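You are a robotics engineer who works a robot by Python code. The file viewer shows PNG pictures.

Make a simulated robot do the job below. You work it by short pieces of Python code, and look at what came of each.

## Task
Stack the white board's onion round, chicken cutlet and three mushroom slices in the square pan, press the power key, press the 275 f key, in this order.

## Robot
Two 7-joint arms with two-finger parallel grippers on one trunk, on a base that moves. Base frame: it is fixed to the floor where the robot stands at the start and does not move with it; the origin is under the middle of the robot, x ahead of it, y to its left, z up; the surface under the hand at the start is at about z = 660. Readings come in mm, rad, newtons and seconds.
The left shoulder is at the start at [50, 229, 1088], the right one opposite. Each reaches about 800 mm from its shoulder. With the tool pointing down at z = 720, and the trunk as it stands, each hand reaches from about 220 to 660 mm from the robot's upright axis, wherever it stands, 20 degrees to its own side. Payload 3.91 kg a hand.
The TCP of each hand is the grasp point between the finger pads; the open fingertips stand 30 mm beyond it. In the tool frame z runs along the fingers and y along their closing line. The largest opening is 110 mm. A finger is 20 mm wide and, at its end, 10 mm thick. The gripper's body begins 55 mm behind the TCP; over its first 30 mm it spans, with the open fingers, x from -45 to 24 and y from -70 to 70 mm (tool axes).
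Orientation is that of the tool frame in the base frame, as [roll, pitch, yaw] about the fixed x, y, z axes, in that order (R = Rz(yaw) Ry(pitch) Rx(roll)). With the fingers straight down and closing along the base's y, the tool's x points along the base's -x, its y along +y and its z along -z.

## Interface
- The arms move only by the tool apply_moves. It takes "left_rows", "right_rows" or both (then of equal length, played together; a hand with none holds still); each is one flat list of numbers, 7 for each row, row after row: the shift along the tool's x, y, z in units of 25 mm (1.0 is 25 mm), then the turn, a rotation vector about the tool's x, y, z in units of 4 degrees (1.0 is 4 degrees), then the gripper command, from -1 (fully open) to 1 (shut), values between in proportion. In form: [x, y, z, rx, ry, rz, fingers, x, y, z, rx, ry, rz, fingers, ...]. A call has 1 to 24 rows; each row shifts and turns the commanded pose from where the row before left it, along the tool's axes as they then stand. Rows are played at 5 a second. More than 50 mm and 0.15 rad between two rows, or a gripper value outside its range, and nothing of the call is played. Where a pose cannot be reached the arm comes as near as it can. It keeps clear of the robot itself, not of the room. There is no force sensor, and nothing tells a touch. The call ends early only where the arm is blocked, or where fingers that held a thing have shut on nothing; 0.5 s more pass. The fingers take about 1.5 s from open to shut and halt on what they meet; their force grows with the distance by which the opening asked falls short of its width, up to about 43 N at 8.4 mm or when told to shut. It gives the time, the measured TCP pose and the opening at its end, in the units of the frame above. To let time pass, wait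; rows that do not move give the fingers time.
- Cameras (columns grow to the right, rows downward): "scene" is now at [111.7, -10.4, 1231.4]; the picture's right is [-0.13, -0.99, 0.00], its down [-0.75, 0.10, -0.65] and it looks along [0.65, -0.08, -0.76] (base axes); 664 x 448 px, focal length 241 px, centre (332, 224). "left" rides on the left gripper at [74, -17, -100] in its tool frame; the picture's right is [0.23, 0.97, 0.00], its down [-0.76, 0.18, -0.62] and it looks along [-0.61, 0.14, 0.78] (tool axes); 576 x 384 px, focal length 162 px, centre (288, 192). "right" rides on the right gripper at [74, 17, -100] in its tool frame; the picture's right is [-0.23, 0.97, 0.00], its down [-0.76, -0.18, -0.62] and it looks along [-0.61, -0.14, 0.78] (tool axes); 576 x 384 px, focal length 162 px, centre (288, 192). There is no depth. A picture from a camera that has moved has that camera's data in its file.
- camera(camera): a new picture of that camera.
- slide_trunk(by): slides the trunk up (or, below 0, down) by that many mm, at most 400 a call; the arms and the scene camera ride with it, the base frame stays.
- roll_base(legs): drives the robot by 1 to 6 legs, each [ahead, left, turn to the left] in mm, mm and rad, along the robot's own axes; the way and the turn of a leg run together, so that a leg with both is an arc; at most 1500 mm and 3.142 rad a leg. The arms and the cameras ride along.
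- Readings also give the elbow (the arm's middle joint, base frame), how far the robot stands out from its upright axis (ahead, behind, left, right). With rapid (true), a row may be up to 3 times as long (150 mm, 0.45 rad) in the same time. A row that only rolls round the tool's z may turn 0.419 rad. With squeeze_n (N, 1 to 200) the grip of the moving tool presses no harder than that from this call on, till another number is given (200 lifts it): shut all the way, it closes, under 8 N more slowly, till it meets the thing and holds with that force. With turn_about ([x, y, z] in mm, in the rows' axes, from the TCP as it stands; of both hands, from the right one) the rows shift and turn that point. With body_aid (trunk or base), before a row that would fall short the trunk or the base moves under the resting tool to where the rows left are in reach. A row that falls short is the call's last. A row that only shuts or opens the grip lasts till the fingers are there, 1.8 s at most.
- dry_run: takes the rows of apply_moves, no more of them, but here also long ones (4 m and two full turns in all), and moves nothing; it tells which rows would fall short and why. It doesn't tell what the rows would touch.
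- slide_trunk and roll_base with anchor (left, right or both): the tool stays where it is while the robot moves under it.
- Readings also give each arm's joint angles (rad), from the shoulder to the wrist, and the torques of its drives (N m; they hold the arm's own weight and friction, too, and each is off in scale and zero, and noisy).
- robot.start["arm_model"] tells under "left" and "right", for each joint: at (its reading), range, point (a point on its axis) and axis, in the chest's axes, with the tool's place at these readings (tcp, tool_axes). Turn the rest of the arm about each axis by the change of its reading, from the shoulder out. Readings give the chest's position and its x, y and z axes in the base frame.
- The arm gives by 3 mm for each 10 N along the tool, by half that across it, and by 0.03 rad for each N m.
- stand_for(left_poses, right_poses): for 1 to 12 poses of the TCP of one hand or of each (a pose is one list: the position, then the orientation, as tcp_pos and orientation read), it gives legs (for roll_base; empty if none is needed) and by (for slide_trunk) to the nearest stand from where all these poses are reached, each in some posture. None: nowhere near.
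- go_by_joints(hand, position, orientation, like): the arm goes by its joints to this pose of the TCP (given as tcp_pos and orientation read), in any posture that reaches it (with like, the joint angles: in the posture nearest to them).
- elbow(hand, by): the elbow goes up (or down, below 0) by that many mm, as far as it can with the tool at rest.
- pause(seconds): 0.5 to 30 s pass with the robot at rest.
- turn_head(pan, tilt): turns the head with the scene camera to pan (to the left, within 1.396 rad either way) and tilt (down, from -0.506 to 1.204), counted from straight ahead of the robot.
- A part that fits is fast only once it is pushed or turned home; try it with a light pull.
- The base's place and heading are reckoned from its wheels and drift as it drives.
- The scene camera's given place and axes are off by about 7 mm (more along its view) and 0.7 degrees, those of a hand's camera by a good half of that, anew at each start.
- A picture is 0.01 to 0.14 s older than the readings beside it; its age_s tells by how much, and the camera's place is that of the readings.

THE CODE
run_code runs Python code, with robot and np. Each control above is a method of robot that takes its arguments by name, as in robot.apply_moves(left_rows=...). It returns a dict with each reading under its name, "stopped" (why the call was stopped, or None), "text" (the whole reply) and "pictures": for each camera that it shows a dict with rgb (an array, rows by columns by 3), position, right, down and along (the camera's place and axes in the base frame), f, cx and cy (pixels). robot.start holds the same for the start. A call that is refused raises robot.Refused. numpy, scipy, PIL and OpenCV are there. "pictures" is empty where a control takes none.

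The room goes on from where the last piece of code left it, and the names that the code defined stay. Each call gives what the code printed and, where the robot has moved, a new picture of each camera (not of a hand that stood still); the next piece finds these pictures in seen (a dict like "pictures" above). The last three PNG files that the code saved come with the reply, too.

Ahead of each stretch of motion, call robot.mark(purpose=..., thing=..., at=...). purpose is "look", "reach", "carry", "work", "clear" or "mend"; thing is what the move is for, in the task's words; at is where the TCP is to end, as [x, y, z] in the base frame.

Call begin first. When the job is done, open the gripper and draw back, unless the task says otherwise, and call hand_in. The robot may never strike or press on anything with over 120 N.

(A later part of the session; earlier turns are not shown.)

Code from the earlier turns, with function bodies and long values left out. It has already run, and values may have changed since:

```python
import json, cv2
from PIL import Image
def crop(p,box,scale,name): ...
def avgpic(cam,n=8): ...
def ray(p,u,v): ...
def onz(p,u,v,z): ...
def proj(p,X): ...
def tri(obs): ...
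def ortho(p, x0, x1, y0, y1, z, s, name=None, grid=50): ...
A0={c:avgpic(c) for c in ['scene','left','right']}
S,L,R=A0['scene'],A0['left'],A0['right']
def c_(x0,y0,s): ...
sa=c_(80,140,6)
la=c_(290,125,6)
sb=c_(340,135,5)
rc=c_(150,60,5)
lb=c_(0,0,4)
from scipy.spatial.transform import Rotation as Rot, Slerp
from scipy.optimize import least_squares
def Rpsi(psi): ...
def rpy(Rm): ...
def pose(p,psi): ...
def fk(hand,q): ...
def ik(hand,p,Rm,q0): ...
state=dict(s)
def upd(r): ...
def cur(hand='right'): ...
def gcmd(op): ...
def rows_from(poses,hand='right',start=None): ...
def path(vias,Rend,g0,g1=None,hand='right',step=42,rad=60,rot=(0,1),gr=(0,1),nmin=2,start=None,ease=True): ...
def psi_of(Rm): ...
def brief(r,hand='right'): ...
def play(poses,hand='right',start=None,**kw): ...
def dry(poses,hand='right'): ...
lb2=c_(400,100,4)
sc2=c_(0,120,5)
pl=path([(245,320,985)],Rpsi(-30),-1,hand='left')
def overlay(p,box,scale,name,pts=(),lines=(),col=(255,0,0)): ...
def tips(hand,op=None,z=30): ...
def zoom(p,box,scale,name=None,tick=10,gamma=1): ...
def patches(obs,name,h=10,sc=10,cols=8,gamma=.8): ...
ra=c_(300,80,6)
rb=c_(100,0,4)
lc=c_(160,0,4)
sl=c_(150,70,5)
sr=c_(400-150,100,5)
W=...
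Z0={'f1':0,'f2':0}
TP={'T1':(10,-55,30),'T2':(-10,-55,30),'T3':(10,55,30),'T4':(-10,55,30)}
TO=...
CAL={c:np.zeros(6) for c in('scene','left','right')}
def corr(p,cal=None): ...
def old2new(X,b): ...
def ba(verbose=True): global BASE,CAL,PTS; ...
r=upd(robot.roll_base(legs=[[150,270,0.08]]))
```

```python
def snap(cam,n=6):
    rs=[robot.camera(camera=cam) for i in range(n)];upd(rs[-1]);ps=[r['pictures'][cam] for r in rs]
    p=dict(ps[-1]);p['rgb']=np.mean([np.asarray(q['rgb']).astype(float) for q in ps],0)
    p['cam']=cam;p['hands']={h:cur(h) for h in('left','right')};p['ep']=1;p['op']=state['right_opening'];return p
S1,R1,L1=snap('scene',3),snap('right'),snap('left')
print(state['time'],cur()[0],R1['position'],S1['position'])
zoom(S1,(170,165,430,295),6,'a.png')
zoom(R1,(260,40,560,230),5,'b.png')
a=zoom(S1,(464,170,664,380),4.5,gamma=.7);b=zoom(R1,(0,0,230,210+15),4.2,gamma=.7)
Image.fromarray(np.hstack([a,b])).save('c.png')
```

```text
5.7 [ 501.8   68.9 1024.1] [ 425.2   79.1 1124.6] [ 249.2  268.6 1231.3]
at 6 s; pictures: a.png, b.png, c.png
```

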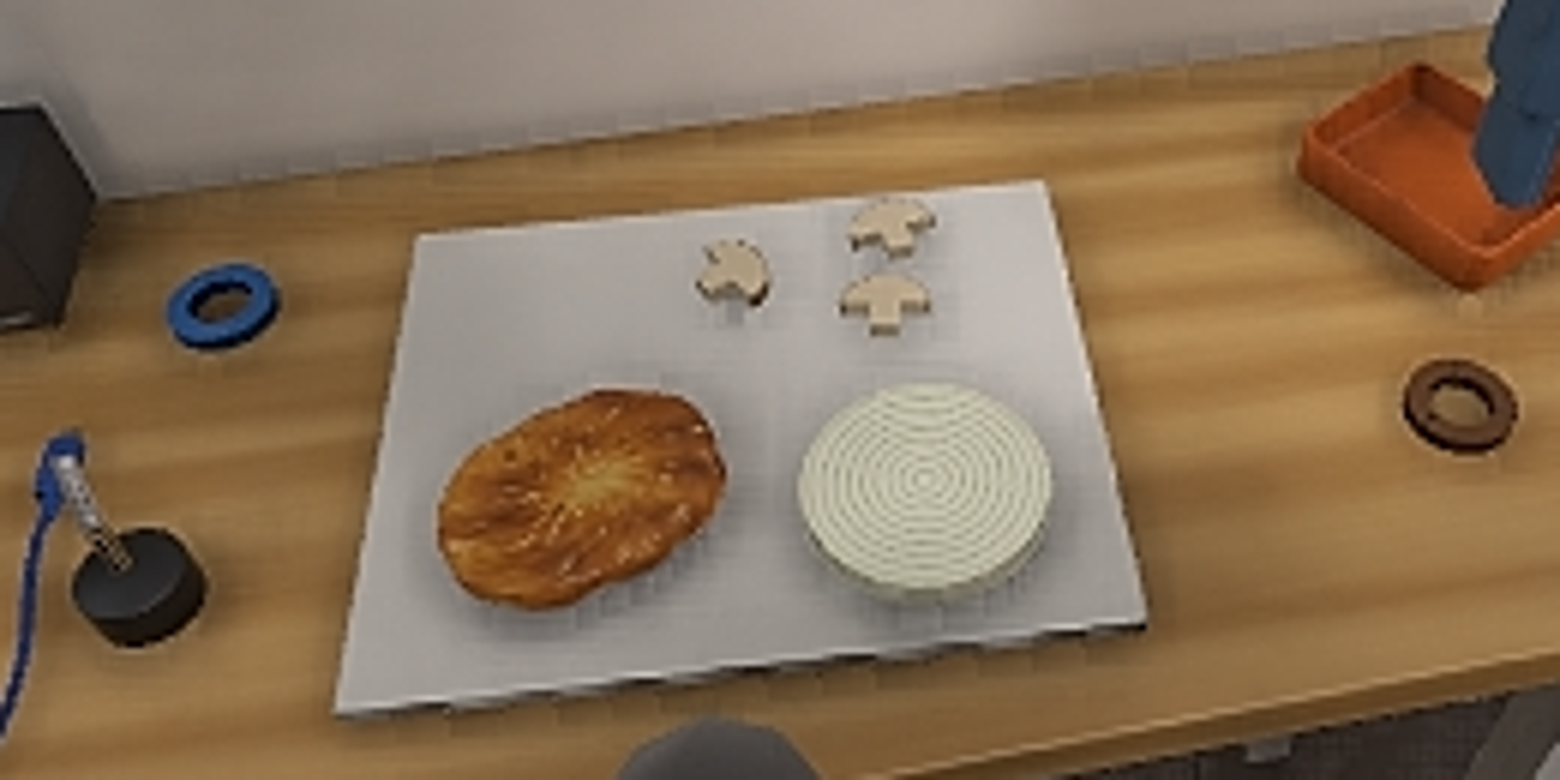

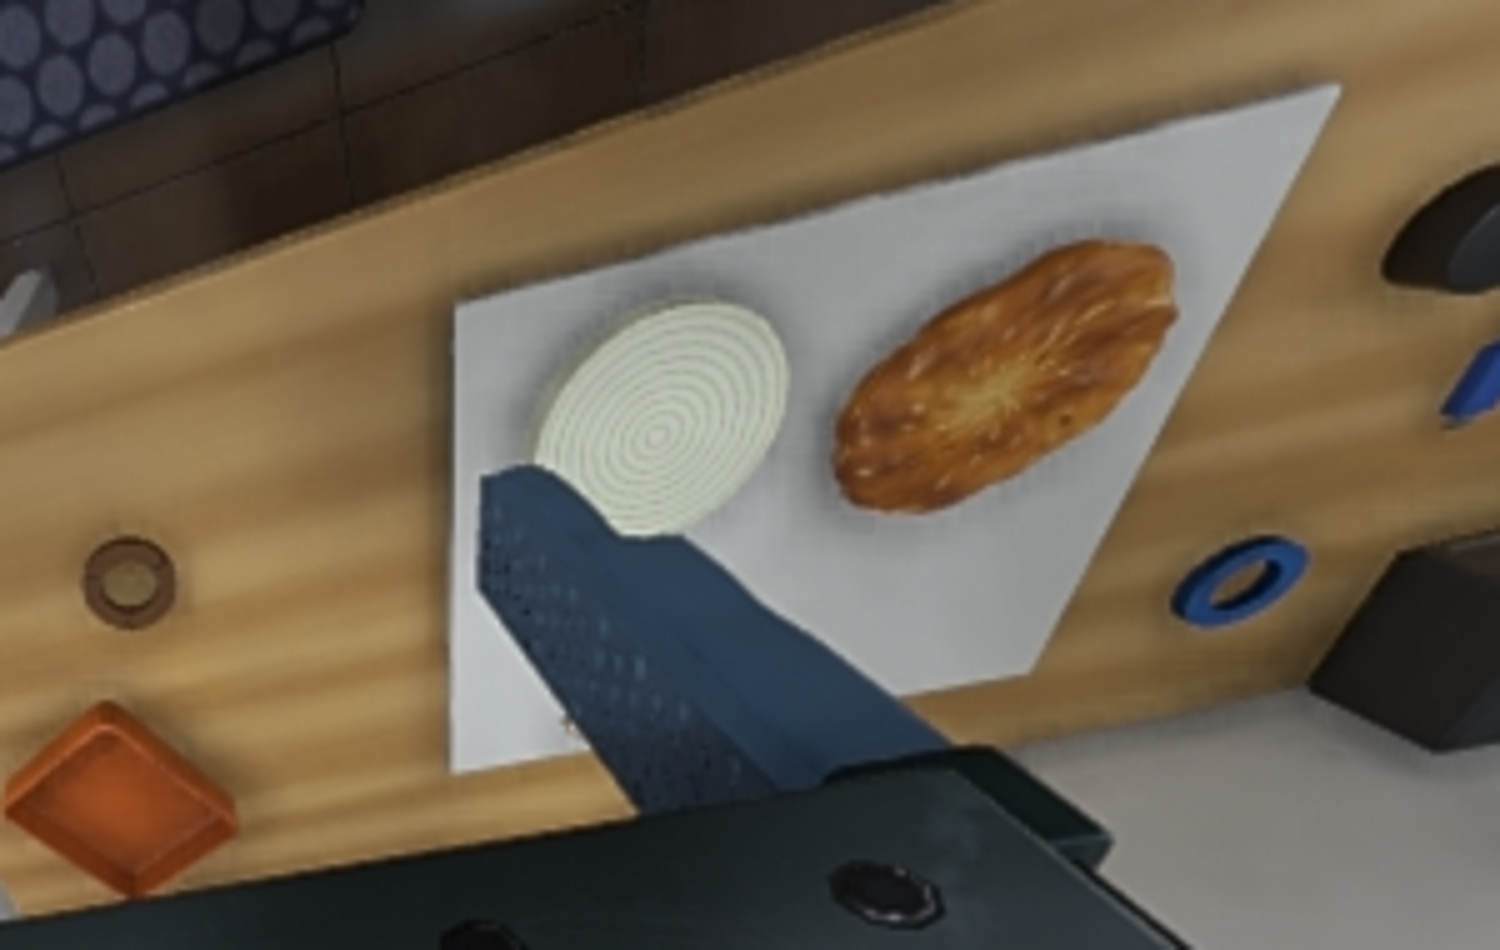

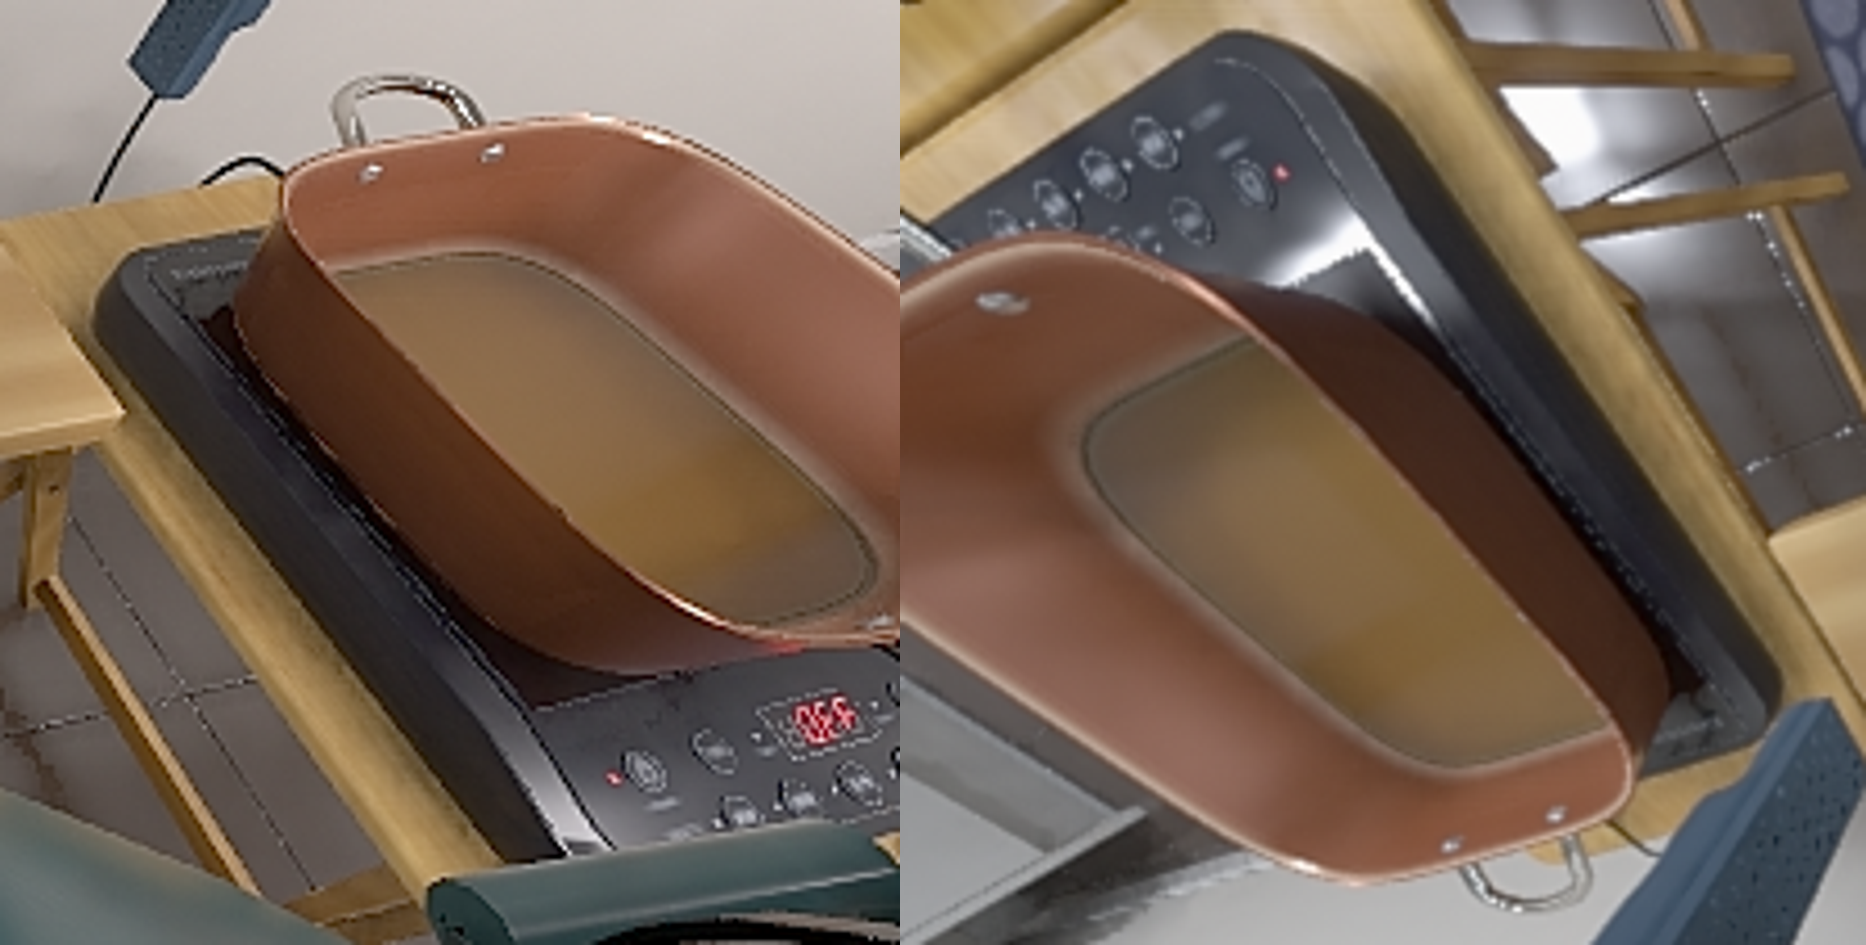

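```python
a1=c_(170,165,6);b1=c_(260,40,5);c1=c_(464,170,4.5);d1=c_(-900/4.2,0,4.2)
def add(n,*o): W.setdefault(n,[]).extend(o)
add('bNR',(S1,*a1(1148,619)),(R1,*b1(456,305)))
add('bNL',(S1,*a1(334,713)),(R1,*b1(1342,83)))
add('bFR',(S1,*a1(1044,180)),(R1,*b1(452,773)))
add('bFL',(S1,*a1(416,236)),(R1,*b1(1030,672)),(S,*sa(311,273)))
add('onion',(S1,*a1(925,479)),(R1,*b1(657,435)))
add('ring',(S1,*a1(1461,400)),(R1,*b1(129,583)))
add('blue',(S1,*a1(221,303)),(R1,*b1(1245,585)))
add('m1',(S1,*a1(885,296)));add('m2',(S1,*a1(892,219)));add('m3',(S1,*a1(735,269)))
add('spot',(S1,*a1(512,455)),(R1,*b1(1066,420)))
add('f1',(R1,*b1(72,216)));add('f2',(R1,*b1(342,113)))
add('rivet',(S1,*c1(371,173)),(R1,*d1(1556,815)))
add('rivet2',(S1,*c1(491,153)),(R1,*d1(1452,846)),(L,*lb(270,612)))
add('rivet3',(R1,*d1(1001,303)),(R,*rb(577,582)))
add('power',(S1,*c1(645,770)),(R1,*d1(1252,184)))
add('led',(S1,*c1(615,777)),(R1,*d1(1282,173)),(R,*rc(615,253)))
add('k2',(S1,*c1(715,750)),(R1,*d1(1191,220)))
add('k3',(S1,*c1(738,817)),(R1,*d1(1154,143)))
add('k4',(S1,*c1(799,799)),(R1,*d1(1103,174)))
add('k5',(S1,*c1(858,782)),(R1,*d1(1054,204)))
add('tcorner',(S1,*c1(123,412)),(R1,*d1(1768,542)))
ba()
a=ortho(corr(S1),480,760,180,490,784,2.5);b=ortho(corr(R1),480,760,180,490,784,2.5)
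Image.fromarray(np.hstack([a,b])).save('a.png')
Image.fromarray(np.hstack([ortho(corr(p),300,740,-540,-160,810,1.6) for p in (S,S1,R1)])).save('b.png')
Image.fromarray(np.hstack([ortho(corr(p),300,740,-540,-160,720,1.6) for p in (R,S1,R1)])).save('c.png')
```

```text
scene [ 4.16  4.64 -1.24 -0.08 -0.06  0.31] [0.84 1.5  0.72 0.22 0.1  0.07]
left [-3.8  -0.86 -1.24 -0.14 -0.04 -0.29] [0.31 0.6  0.6  0.2  0.13 0.11]
right [-0.24  2.77 15.4  -0.01  0.42  0.31] [0.23 0.57 0.56 0.22 0.1  0.08]
base [ 2.33   1.763 -0.197] screws [ 22.498  45.893  25.171 -62.588] rms 0.3763945293670151
bNR [511.2 192.1 767. ] [1.1 0.7 1.5]
bNL [485.2 477.8 769.6] [1.2 1.4 1.8]
bFR [747.1 213.6 766.8] [2.7 1.  2.8]
m1 [666.5 287.5 777.3] [1.7 1.  1.9]
m2 [712.4 284.9 777.6] [1.9 1.1 2. ]
m3 [685.6 352.7 777.3] [1.9 1.2 2. ]
onion [564.  271.7 784.9] [1.2 0.9 1.7]
ring [607.3  52.  767.6] [1.9 0.8 2.6]
blue [681.9 574.7 769.3] [1.9 2.  2.1]
tcorner [ 524.1 -108.   754.9] [1.2 1.  1.5]
rivet [ 649.9 -288.2  793. ] [2.2 2.4 2.4]
power [ 359.8 -283.5  712.4] [1.4 1.4 1.6]
k2 [ 366.3 -321.5  711.5] [1.5 1.5 1.6]
k3 [ 341.4 -317.3  706.2] [1.5 1.5 1.6]
k4 [ 346.9 -349.   706.2] [1.5 1.6 1.6]
tube [549.2 564.2 833.2] [2.  3.3 2.3]
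paper [ 214.1 -479.1  676.7] [1.8 2.6 3.1]
sp1 [ 243.8 -309.6  665. ] [1.6 1.7 3. ]
sp3 [ 253.1 -472.6  661.8] [1.8 2.9 3.7]
f1 [518.1  -0.6  -0.3] [3.9 2.1 2. ]
f2 [466.7 304.1  -0.6] [3.8 2.3 2. ]
mat1 [ 423.6 -103.8   37.8] [ 3.9  2.3 11.4]
mat2 [368.1 234.9  18.4] [ 3.8  4.2 12.5]
bFL [719.9 498.9 769.5] [2.2 1.9 2.3]
spot [581.  428.7 786.1] [1.4 1.4 1.9]
rivet2 [ 671.6 -382.2  782.1] [ 6.1 10.   7.2]
rivet3 [ 391.9 -335.1  791.8] [1.3 1.5 1.4]
led [ 358.  -269.1  710.8] [1.4 1.4 1.7]
k5 [ 352.5 -380.5  706.4] [1.6 2.8 2.4]
[('bNL', 'right', 1, array([1. , 0.7])), ('T1left', 'left', 0, array([ 0.2, -1.3])), ('T2right', 'scene', 0, array([ 0. , -1.5])), ('T3right', 'scene', 0, array([ 1.7, -0.5]))]
at 6 s; pictures: a.png, b.png, c.png
```

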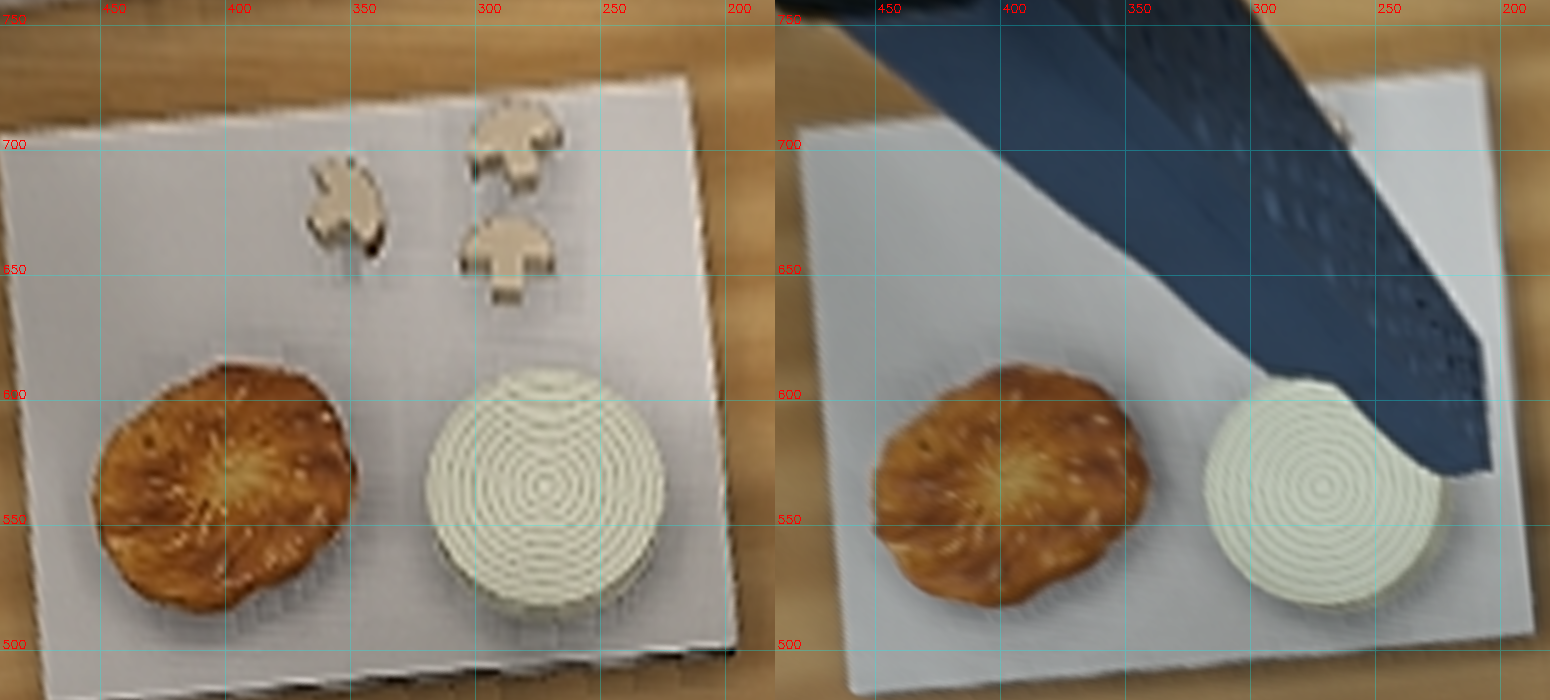

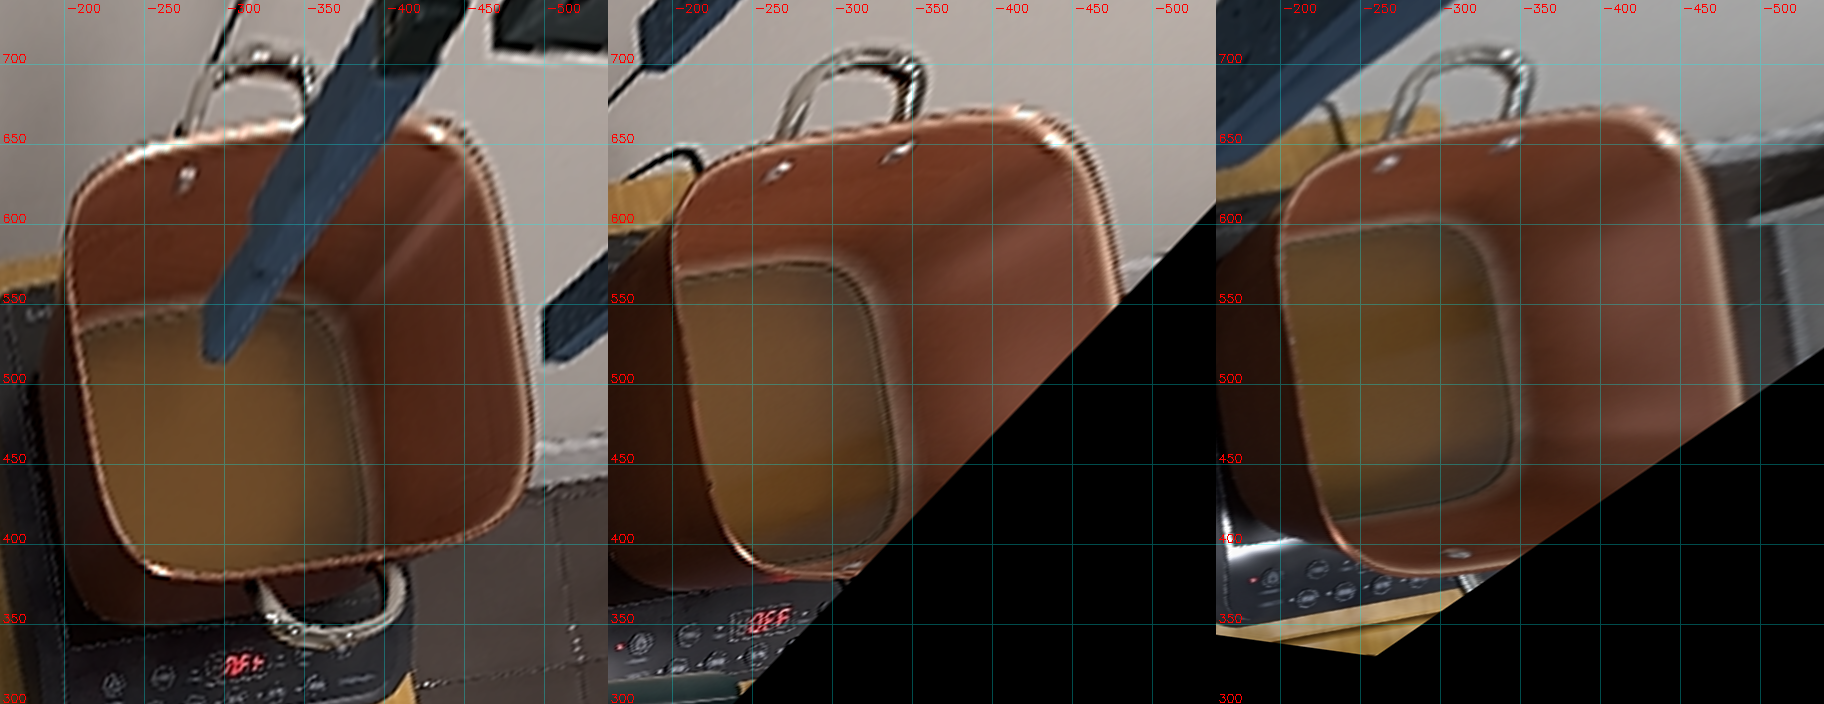

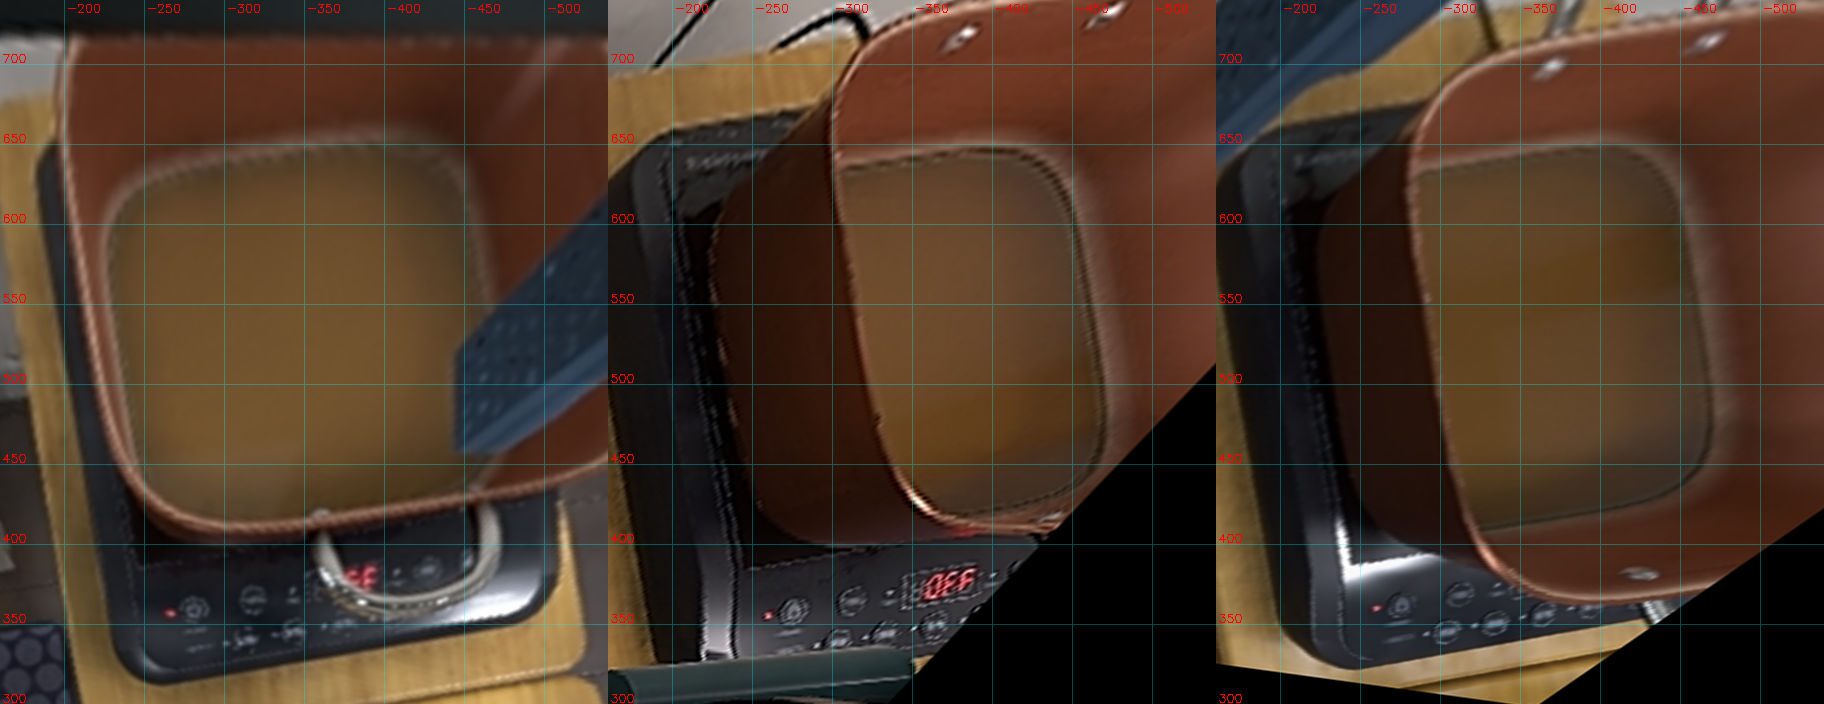

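```python
ps=path([(564.5,271.7,905),(564.5,271.7,845)],Rpsi(-45),-1,rot=(0,.85))
r=dry(ps)
if 'every row' in r['text']:
    robot.mark(purpose='reach',thing='onion round',at=[564.5,271.7,801])
    play(ps)
    R2=snap('right');S2=snap('scene',2)
    zoom(R2,(100,0,576,300),3,'a.png')
    Image.fromarray(np.hstack([ortho(corr(p),480,760,180,490,785,2.5) for p in (R2,S2)])).save('b.png')
```

```text
10 every row is in reach
t 8.1 stopped None tcp [563.  272.7 846.4] psi -45.2 zaxis [ 0.004 -0.003 -1.   ] open 109.9 
 q [1.414, 0.377, -1.543, 1.74, -1.724, 1.566, -0.902] tau [12.65, -0.17, 7.07, 0.49, 0.04, -0.05, -0.05] elbow [506.9, -20.2, 1042.1] chest [137.2, 269.1, 1087.5]
at 8 s; pictures: scene, right, a.png, b.png
```

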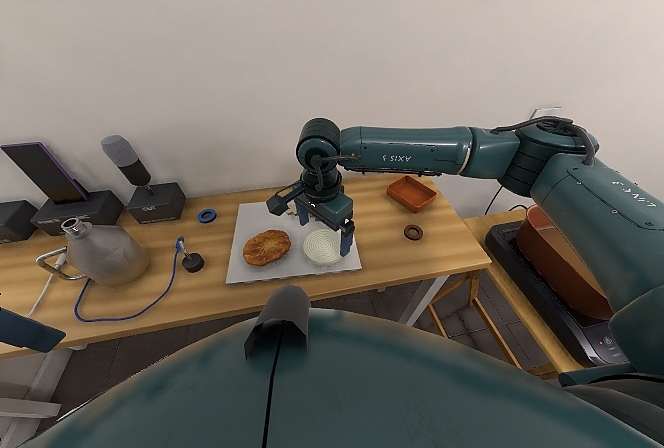

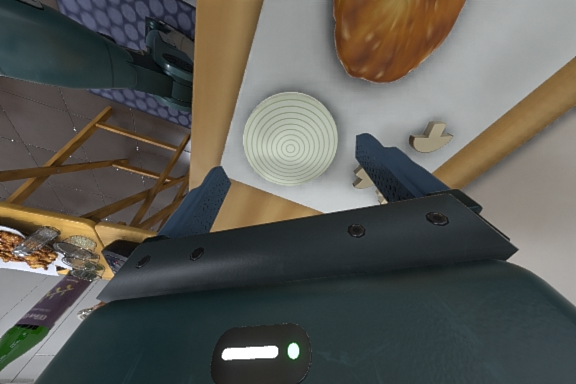

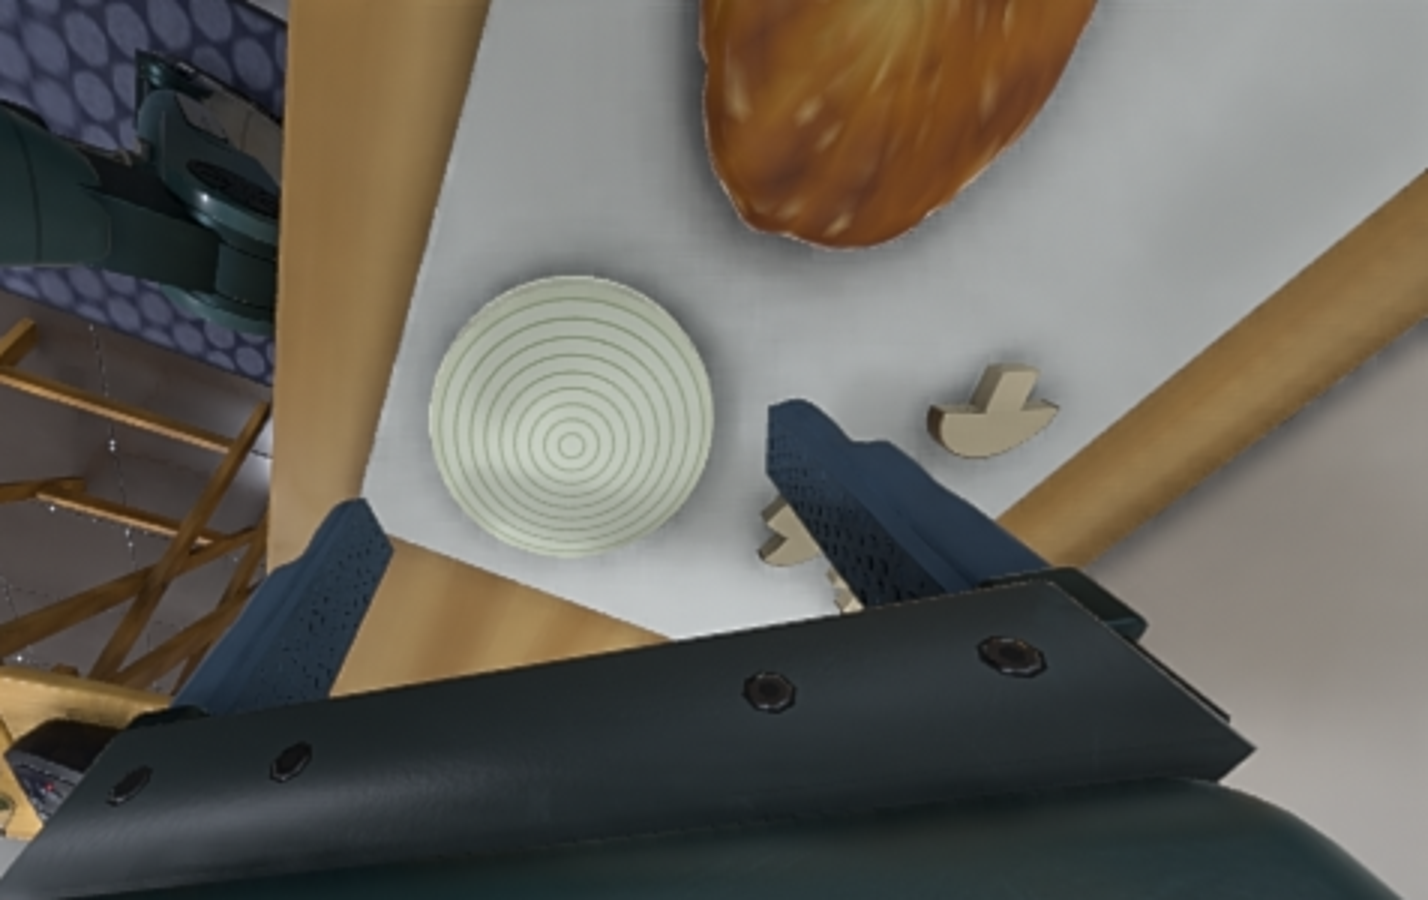

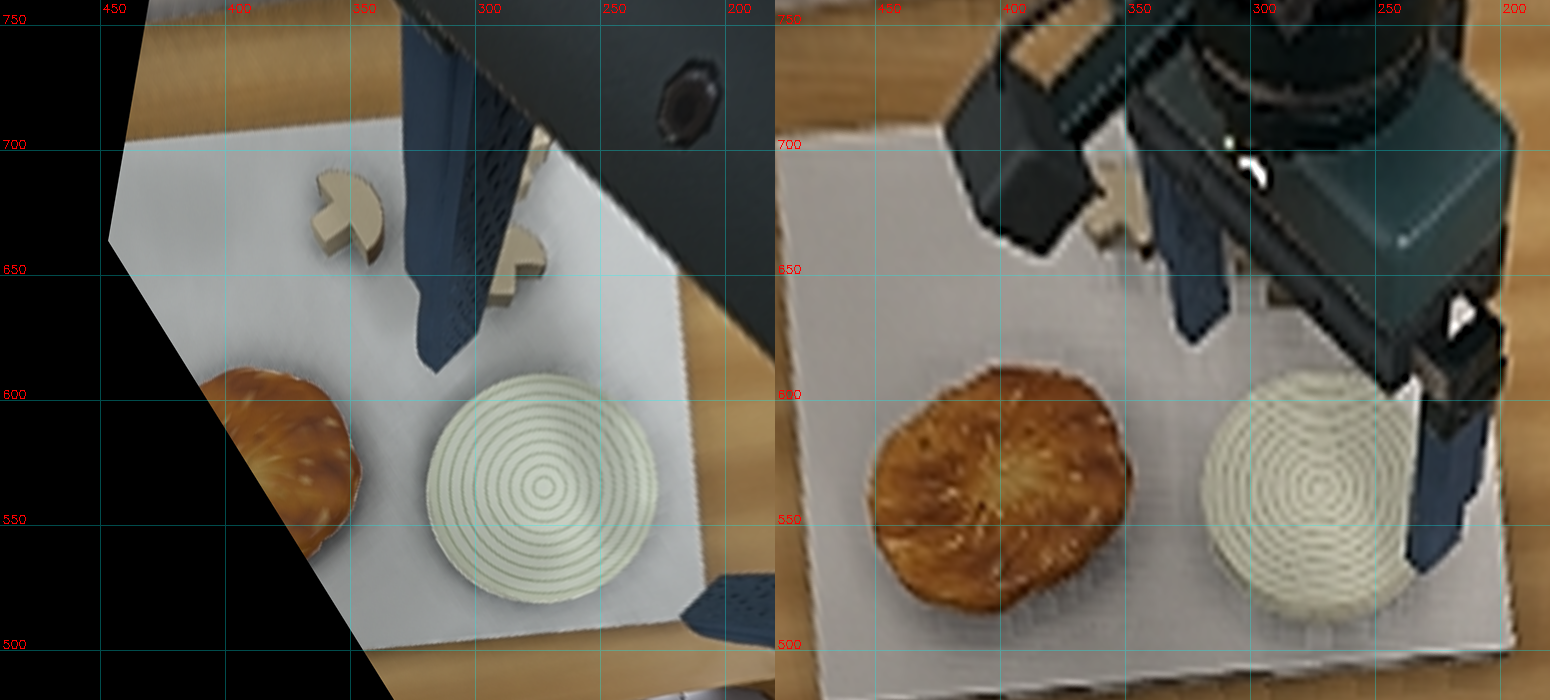

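```python
from scipy.ndimage import map_coordinates, gaussian_filter
def mount(p):
    t,Rm=p['hands'][p['cam']];M=np.array([p['right'],p['down'],p['along']]).T
    return Rm.T@(p['position']-t),Rot.from_matrix(Rm.T@M).as_euler('xyz',degrees=True)
for p in (R,R1,R2): print(mount(p))
def circfit(p,c,r,z,w=6,feat=lambda im:im[...,1]-im[...,2],angs=np.arange(0,360,4),sign=-1):
    F=gaussian_filter(feat(p['rgb']),.5);pts=[];rr=np.linspace(r-w,r+w,121)
    for a in np.radians(angs):
        X=np.stack([c[0]+rr*np.cos(a),c[1]+rr*np.sin(a),np.full_like(rr,z)],-1);uv=proj(p,X)-.5
        g=sign*np.gradient(map_coordinates(F,[uv[:,1],uv[:,0]],order=3));pts.append(X[np.argmax(g),:2])
    pts=np.array(pts);o=least_squares(lambda x:np.linalg.norm(pts-x[:2],axis=1)-x[2],[c[0],c[1],r],loss='cauchy',f_scale=.4)
    return o.x.round(2),np.median(abs(o.fun)).round(2)
for z in(785,780):
    print(z,circfit(corr(R2),(564.5,272),47,z,w=2.5,feat=lambda im:im[...,1]*2-im[...,2]),circfit(corr(S1),(564.5+(785-z)*.7,272),47.5,z,w=2.5,feat=lambda im:im[...,1]*2-im[...,2]),circfit(corr(R1),(565+(785-z)*.4,271.5+(785-z)*.6),47.5,z,w=2.5,feat=lambda im:im[...,1]*2-im[...,2],angs=np.arange(30,270,3)))
e2=c_(100,0,3)
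add('onion',(R2,*e2(571,446)))
add('m3a',(R2,*e2(943,411)),(S1,*a1(760,288)))
add('m3s',(R2,*e2(1022,371)),(S1,*a1(706,281)))
add('m1b',(R2,*e2(764,560)),(S1,*a1(929,302)))
ba(False)
for n in('onion','m3a','m3s','m1b','m1','m2','m3','bNR','bNL','bFR','bFL','power'): print(n,PTS[n])
Image.fromarray(np.hstack([ortho(corr(p),480,760,180,490,765,2.5) for p in (R2,S1)])).save('a.png')
Image.fromarray(np.hstack([ortho(corr(p),630,740,250,390,775,6,grid=10) for p in (R2,S1)])).save('b.png')
```

```text
(array([  74.51 ,   17.395, -101.91 ]), array([-38.58 ,  -0.013, 103.216]))
(array([  75.464,   16.928, -100.452]), array([-38.63 ,   0.169, 103.098]))
(array([ 74.857,  15.003, -99.769]), array([-38.478,   0.027, 103.037]))
785 (array([564.45, 273.23,  45.88]), np.float64(0.24)) (array([564.74, 271.77,  46.84]), np.float64(0.27)) (array([564.7, 270.4,  46.8]), np.float64(0.17))
780 (array([565.65, 271.51,  47.39]), np.float64(0.35)) (array([568.35, 271.85,  47.38]), np.float64(0.28)) (array([566.64, 273.34,  47.51]), np.float64(0.16))
scene [ 4.02  3.13 -1.77 -0.33 -0.07  0.33] [0.79 1.12 0.66 0.15 0.09 0.07]
left [-3.91 -0.38 -1.1   0.03  0.03 -0.23] [0.28 0.47 0.58 0.14 0.1  0.1 ]
right [-0.13  3.24 15.51  0.2   0.36  0.35] [0.23 0.43 0.54 0.15 0.09 0.08]
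base [ 2.484  2.239 -0.18 ] screws [ 22.23   45.823  25.137 -62.696] rms 0.41149086771151644
[('onion', 'scene', 0, array([ 0.3, -1.1])), ('m3a', 'scene', 1, array([-0.5,  2.4])), ('T1left', 'left', 0, array([ 0.1, -1.4])), ('T2right', 'scene', 0, array([ 0. , -1.6])), ('T3right', 'scene', 0, array([ 1.8, -0.6])), ('T4left', 'scene', 0, array([ 0.5, -1.1]))]
onion [564.63 272.05 783.71]
m3a [695.779 347.915 743.034]
m3s [638.011 355.307 816.729]
m1b [660.681 269.082 776.923]
m1 [666.825 287.825 775.407]
m2 [712.887 285.214 775.513]
m3 [686.111 353.321 775.287]
bNR [510.805 192.283 765.837]
bNL [484.786 478.759 768.802]
bFR [747.406 213.748 764.678]
bFL [720.158 499.774 767.732]
power [ 358.296 -283.89   712.151]
at 8 s; pictures: a.png, b.png
```

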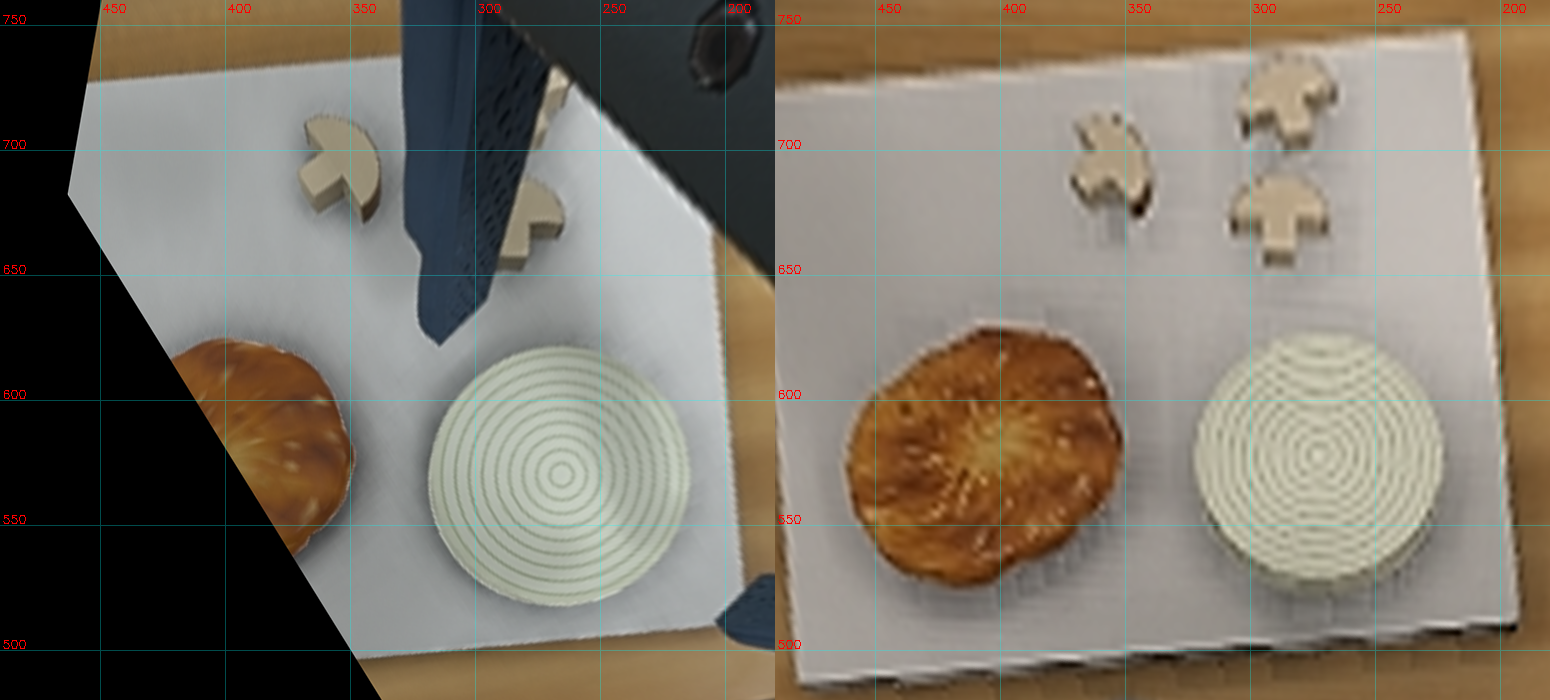

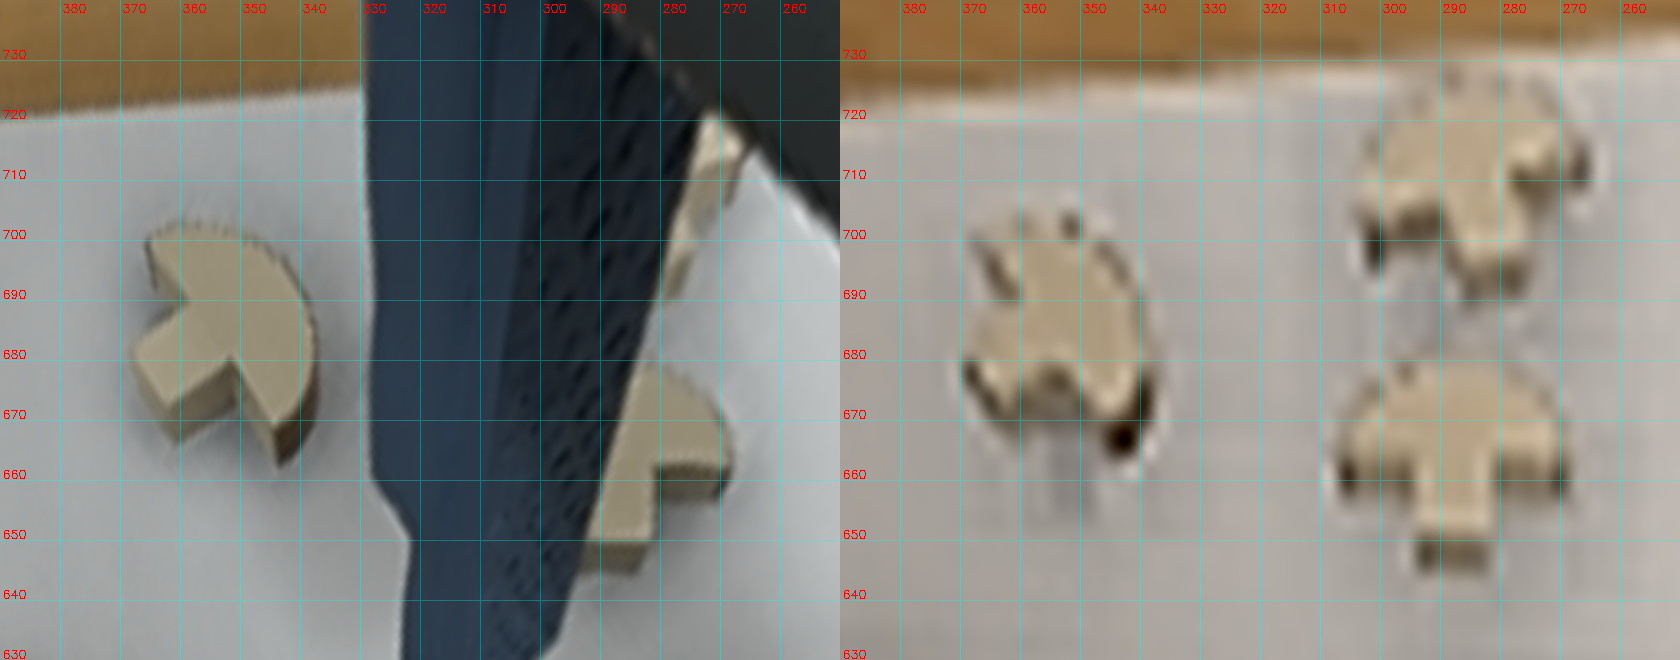

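```python
W.pop('m3a');W.pop('m3s');ba(False)
MNT=np.array([74.3,16.8,-100.3]);MR=Rot.from_euler('xyz',[-38.56,0.05,103.12],degrees=True).as_matrix()
def fuse(p,prior=None,wp=2):
    """best guess of the resting TCP from its reading, the camera's reading and the commanded pose"""
    t,Rm=p['hands']['right'];M=np.array([p['right'],p['down'],p['along']]).T
    Rs=[Rm,M@MR.T]+([prior[1]] if prior else []);w=[1,1]+([wp] if prior else [])
    Re=Rot.from_matrix(np.array(Rs)).mean(w).as_matrix()
    te=np.average([t,p['position']-Re@MNT]+([prior[0]] if prior else []),0,w)
    q=dict(p);q['position']=te+Re@MNT;q['right'],q['down'],q['along']=(Re@MR).T;q['hands']=dict(p['hands'],right=(te,Re))
    return q,(te,Re)
R2f,EST=fuse(R2,ps[-1][:2],1);print(EST[0],psi_of(EST[1]),EST[1][:,2])
cf=circfit(corr(R2f),(565,272),47,782,w=2.5,feat=lambda im:im[...,1]*2-im[...,2]);print(cf)
def go(vias,Rend,g0,g1=None,check=True,kw={},**k):
    global EST
    ps=path(vias,Rend,g0,g1,start=EST,**k)
    if check:
        r=dry(ps);assert 'every row' in r['text']
    r=play(ps,start=EST,**kw);assert not r['stopped'],r['stopped']
    EST=ps[-1][:2];return r
def grip(g,**kw):
    r=upd(robot.apply_moves(right_rows=[0,0,0,0,0,0,g],**kw));brief(r);return r
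def look(wp=2):
    global EST
    p,EST=fuse(snap('right'),EST,wp);print('est',EST[0],round(psi_of(EST[1]),2),EST[1][:,2]);return p
go([(cf[0][0],cf[0][1],799.5)],Rpsi(-45),-1,step=16)
grip(1,squeeze_n=15)
R3=look();S3=snap('scene',2)
zoom(R3,(150,40,450,260),4,'a.png');zoom(S3,(250,170,400,290),6,'b.png');
```

```text
scene [ 3.99  4.58 -1.32 -0.09 -0.04  0.31] [0.79 1.15 0.67 0.16 0.09 0.07]
left [-3.77 -0.87 -1.16 -0.15 -0.05 -0.29] [0.28 0.48 0.58 0.14 0.1  0.1 ]
right [-0.2   2.76 15.46 -0.01  0.38  0.33] [0.23 0.44 0.54 0.15 0.09 0.08]
base [ 2.441  1.915 -0.186] screws [ 22.504  45.853  25.153 -62.571] rms 0.37416324747464463
[('bNL', 'right', 1, array([1. , 0.6])), ('T1left', 'left', 0, array([ 0.2, -1.4])), ('T2right', 'scene', 0, array([-0. , -1.5])), ('T3right', 'scene', 0, array([ 1.8, -0.6]))]
[562.924 272.144 845.702] -45.094242380223335 [ 0.002 -0.002 -1.   ]
(array([566.63, 272.4 ,  46.76]), np.float64(0.37))
4 every row is in reach
t 9.2 stopped None tcp [568.3 272.2 799.9] psi -45.0 zaxis [-0.     0.003 -1.   ] open 109.9 
 q [1.339, 0.367, -1.595, 1.681, -1.798, 1.487, -0.937] tau [12.03, -0.4, 5.76, 0.69, -0.02, -0.09, -0.06] elbow [502.7, -19.7, 1019.2] chest [137.0, 269.1, 1087.6]
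t 10.9 stopped None tcp [568.8 272.5 799.8] psi -45.0 zaxis [-0.     0.001 -1.   ] open 94.5 
 q [1.34, 0.363, -1.595, 1.677, -1.798, 1.489, -0.939] tau [11.61, -0.06, 5.92, 1.31, 0.02, -0.09, 0.03] elbow [501.6, -20.4, 1021.0] chest [137.1, 269.0, 1087.5]
est [567.298 272.603 799.692] -45.0 [-0.  0. -1.]
at 11 s; pictures: scene, right, a.png, b.png
```

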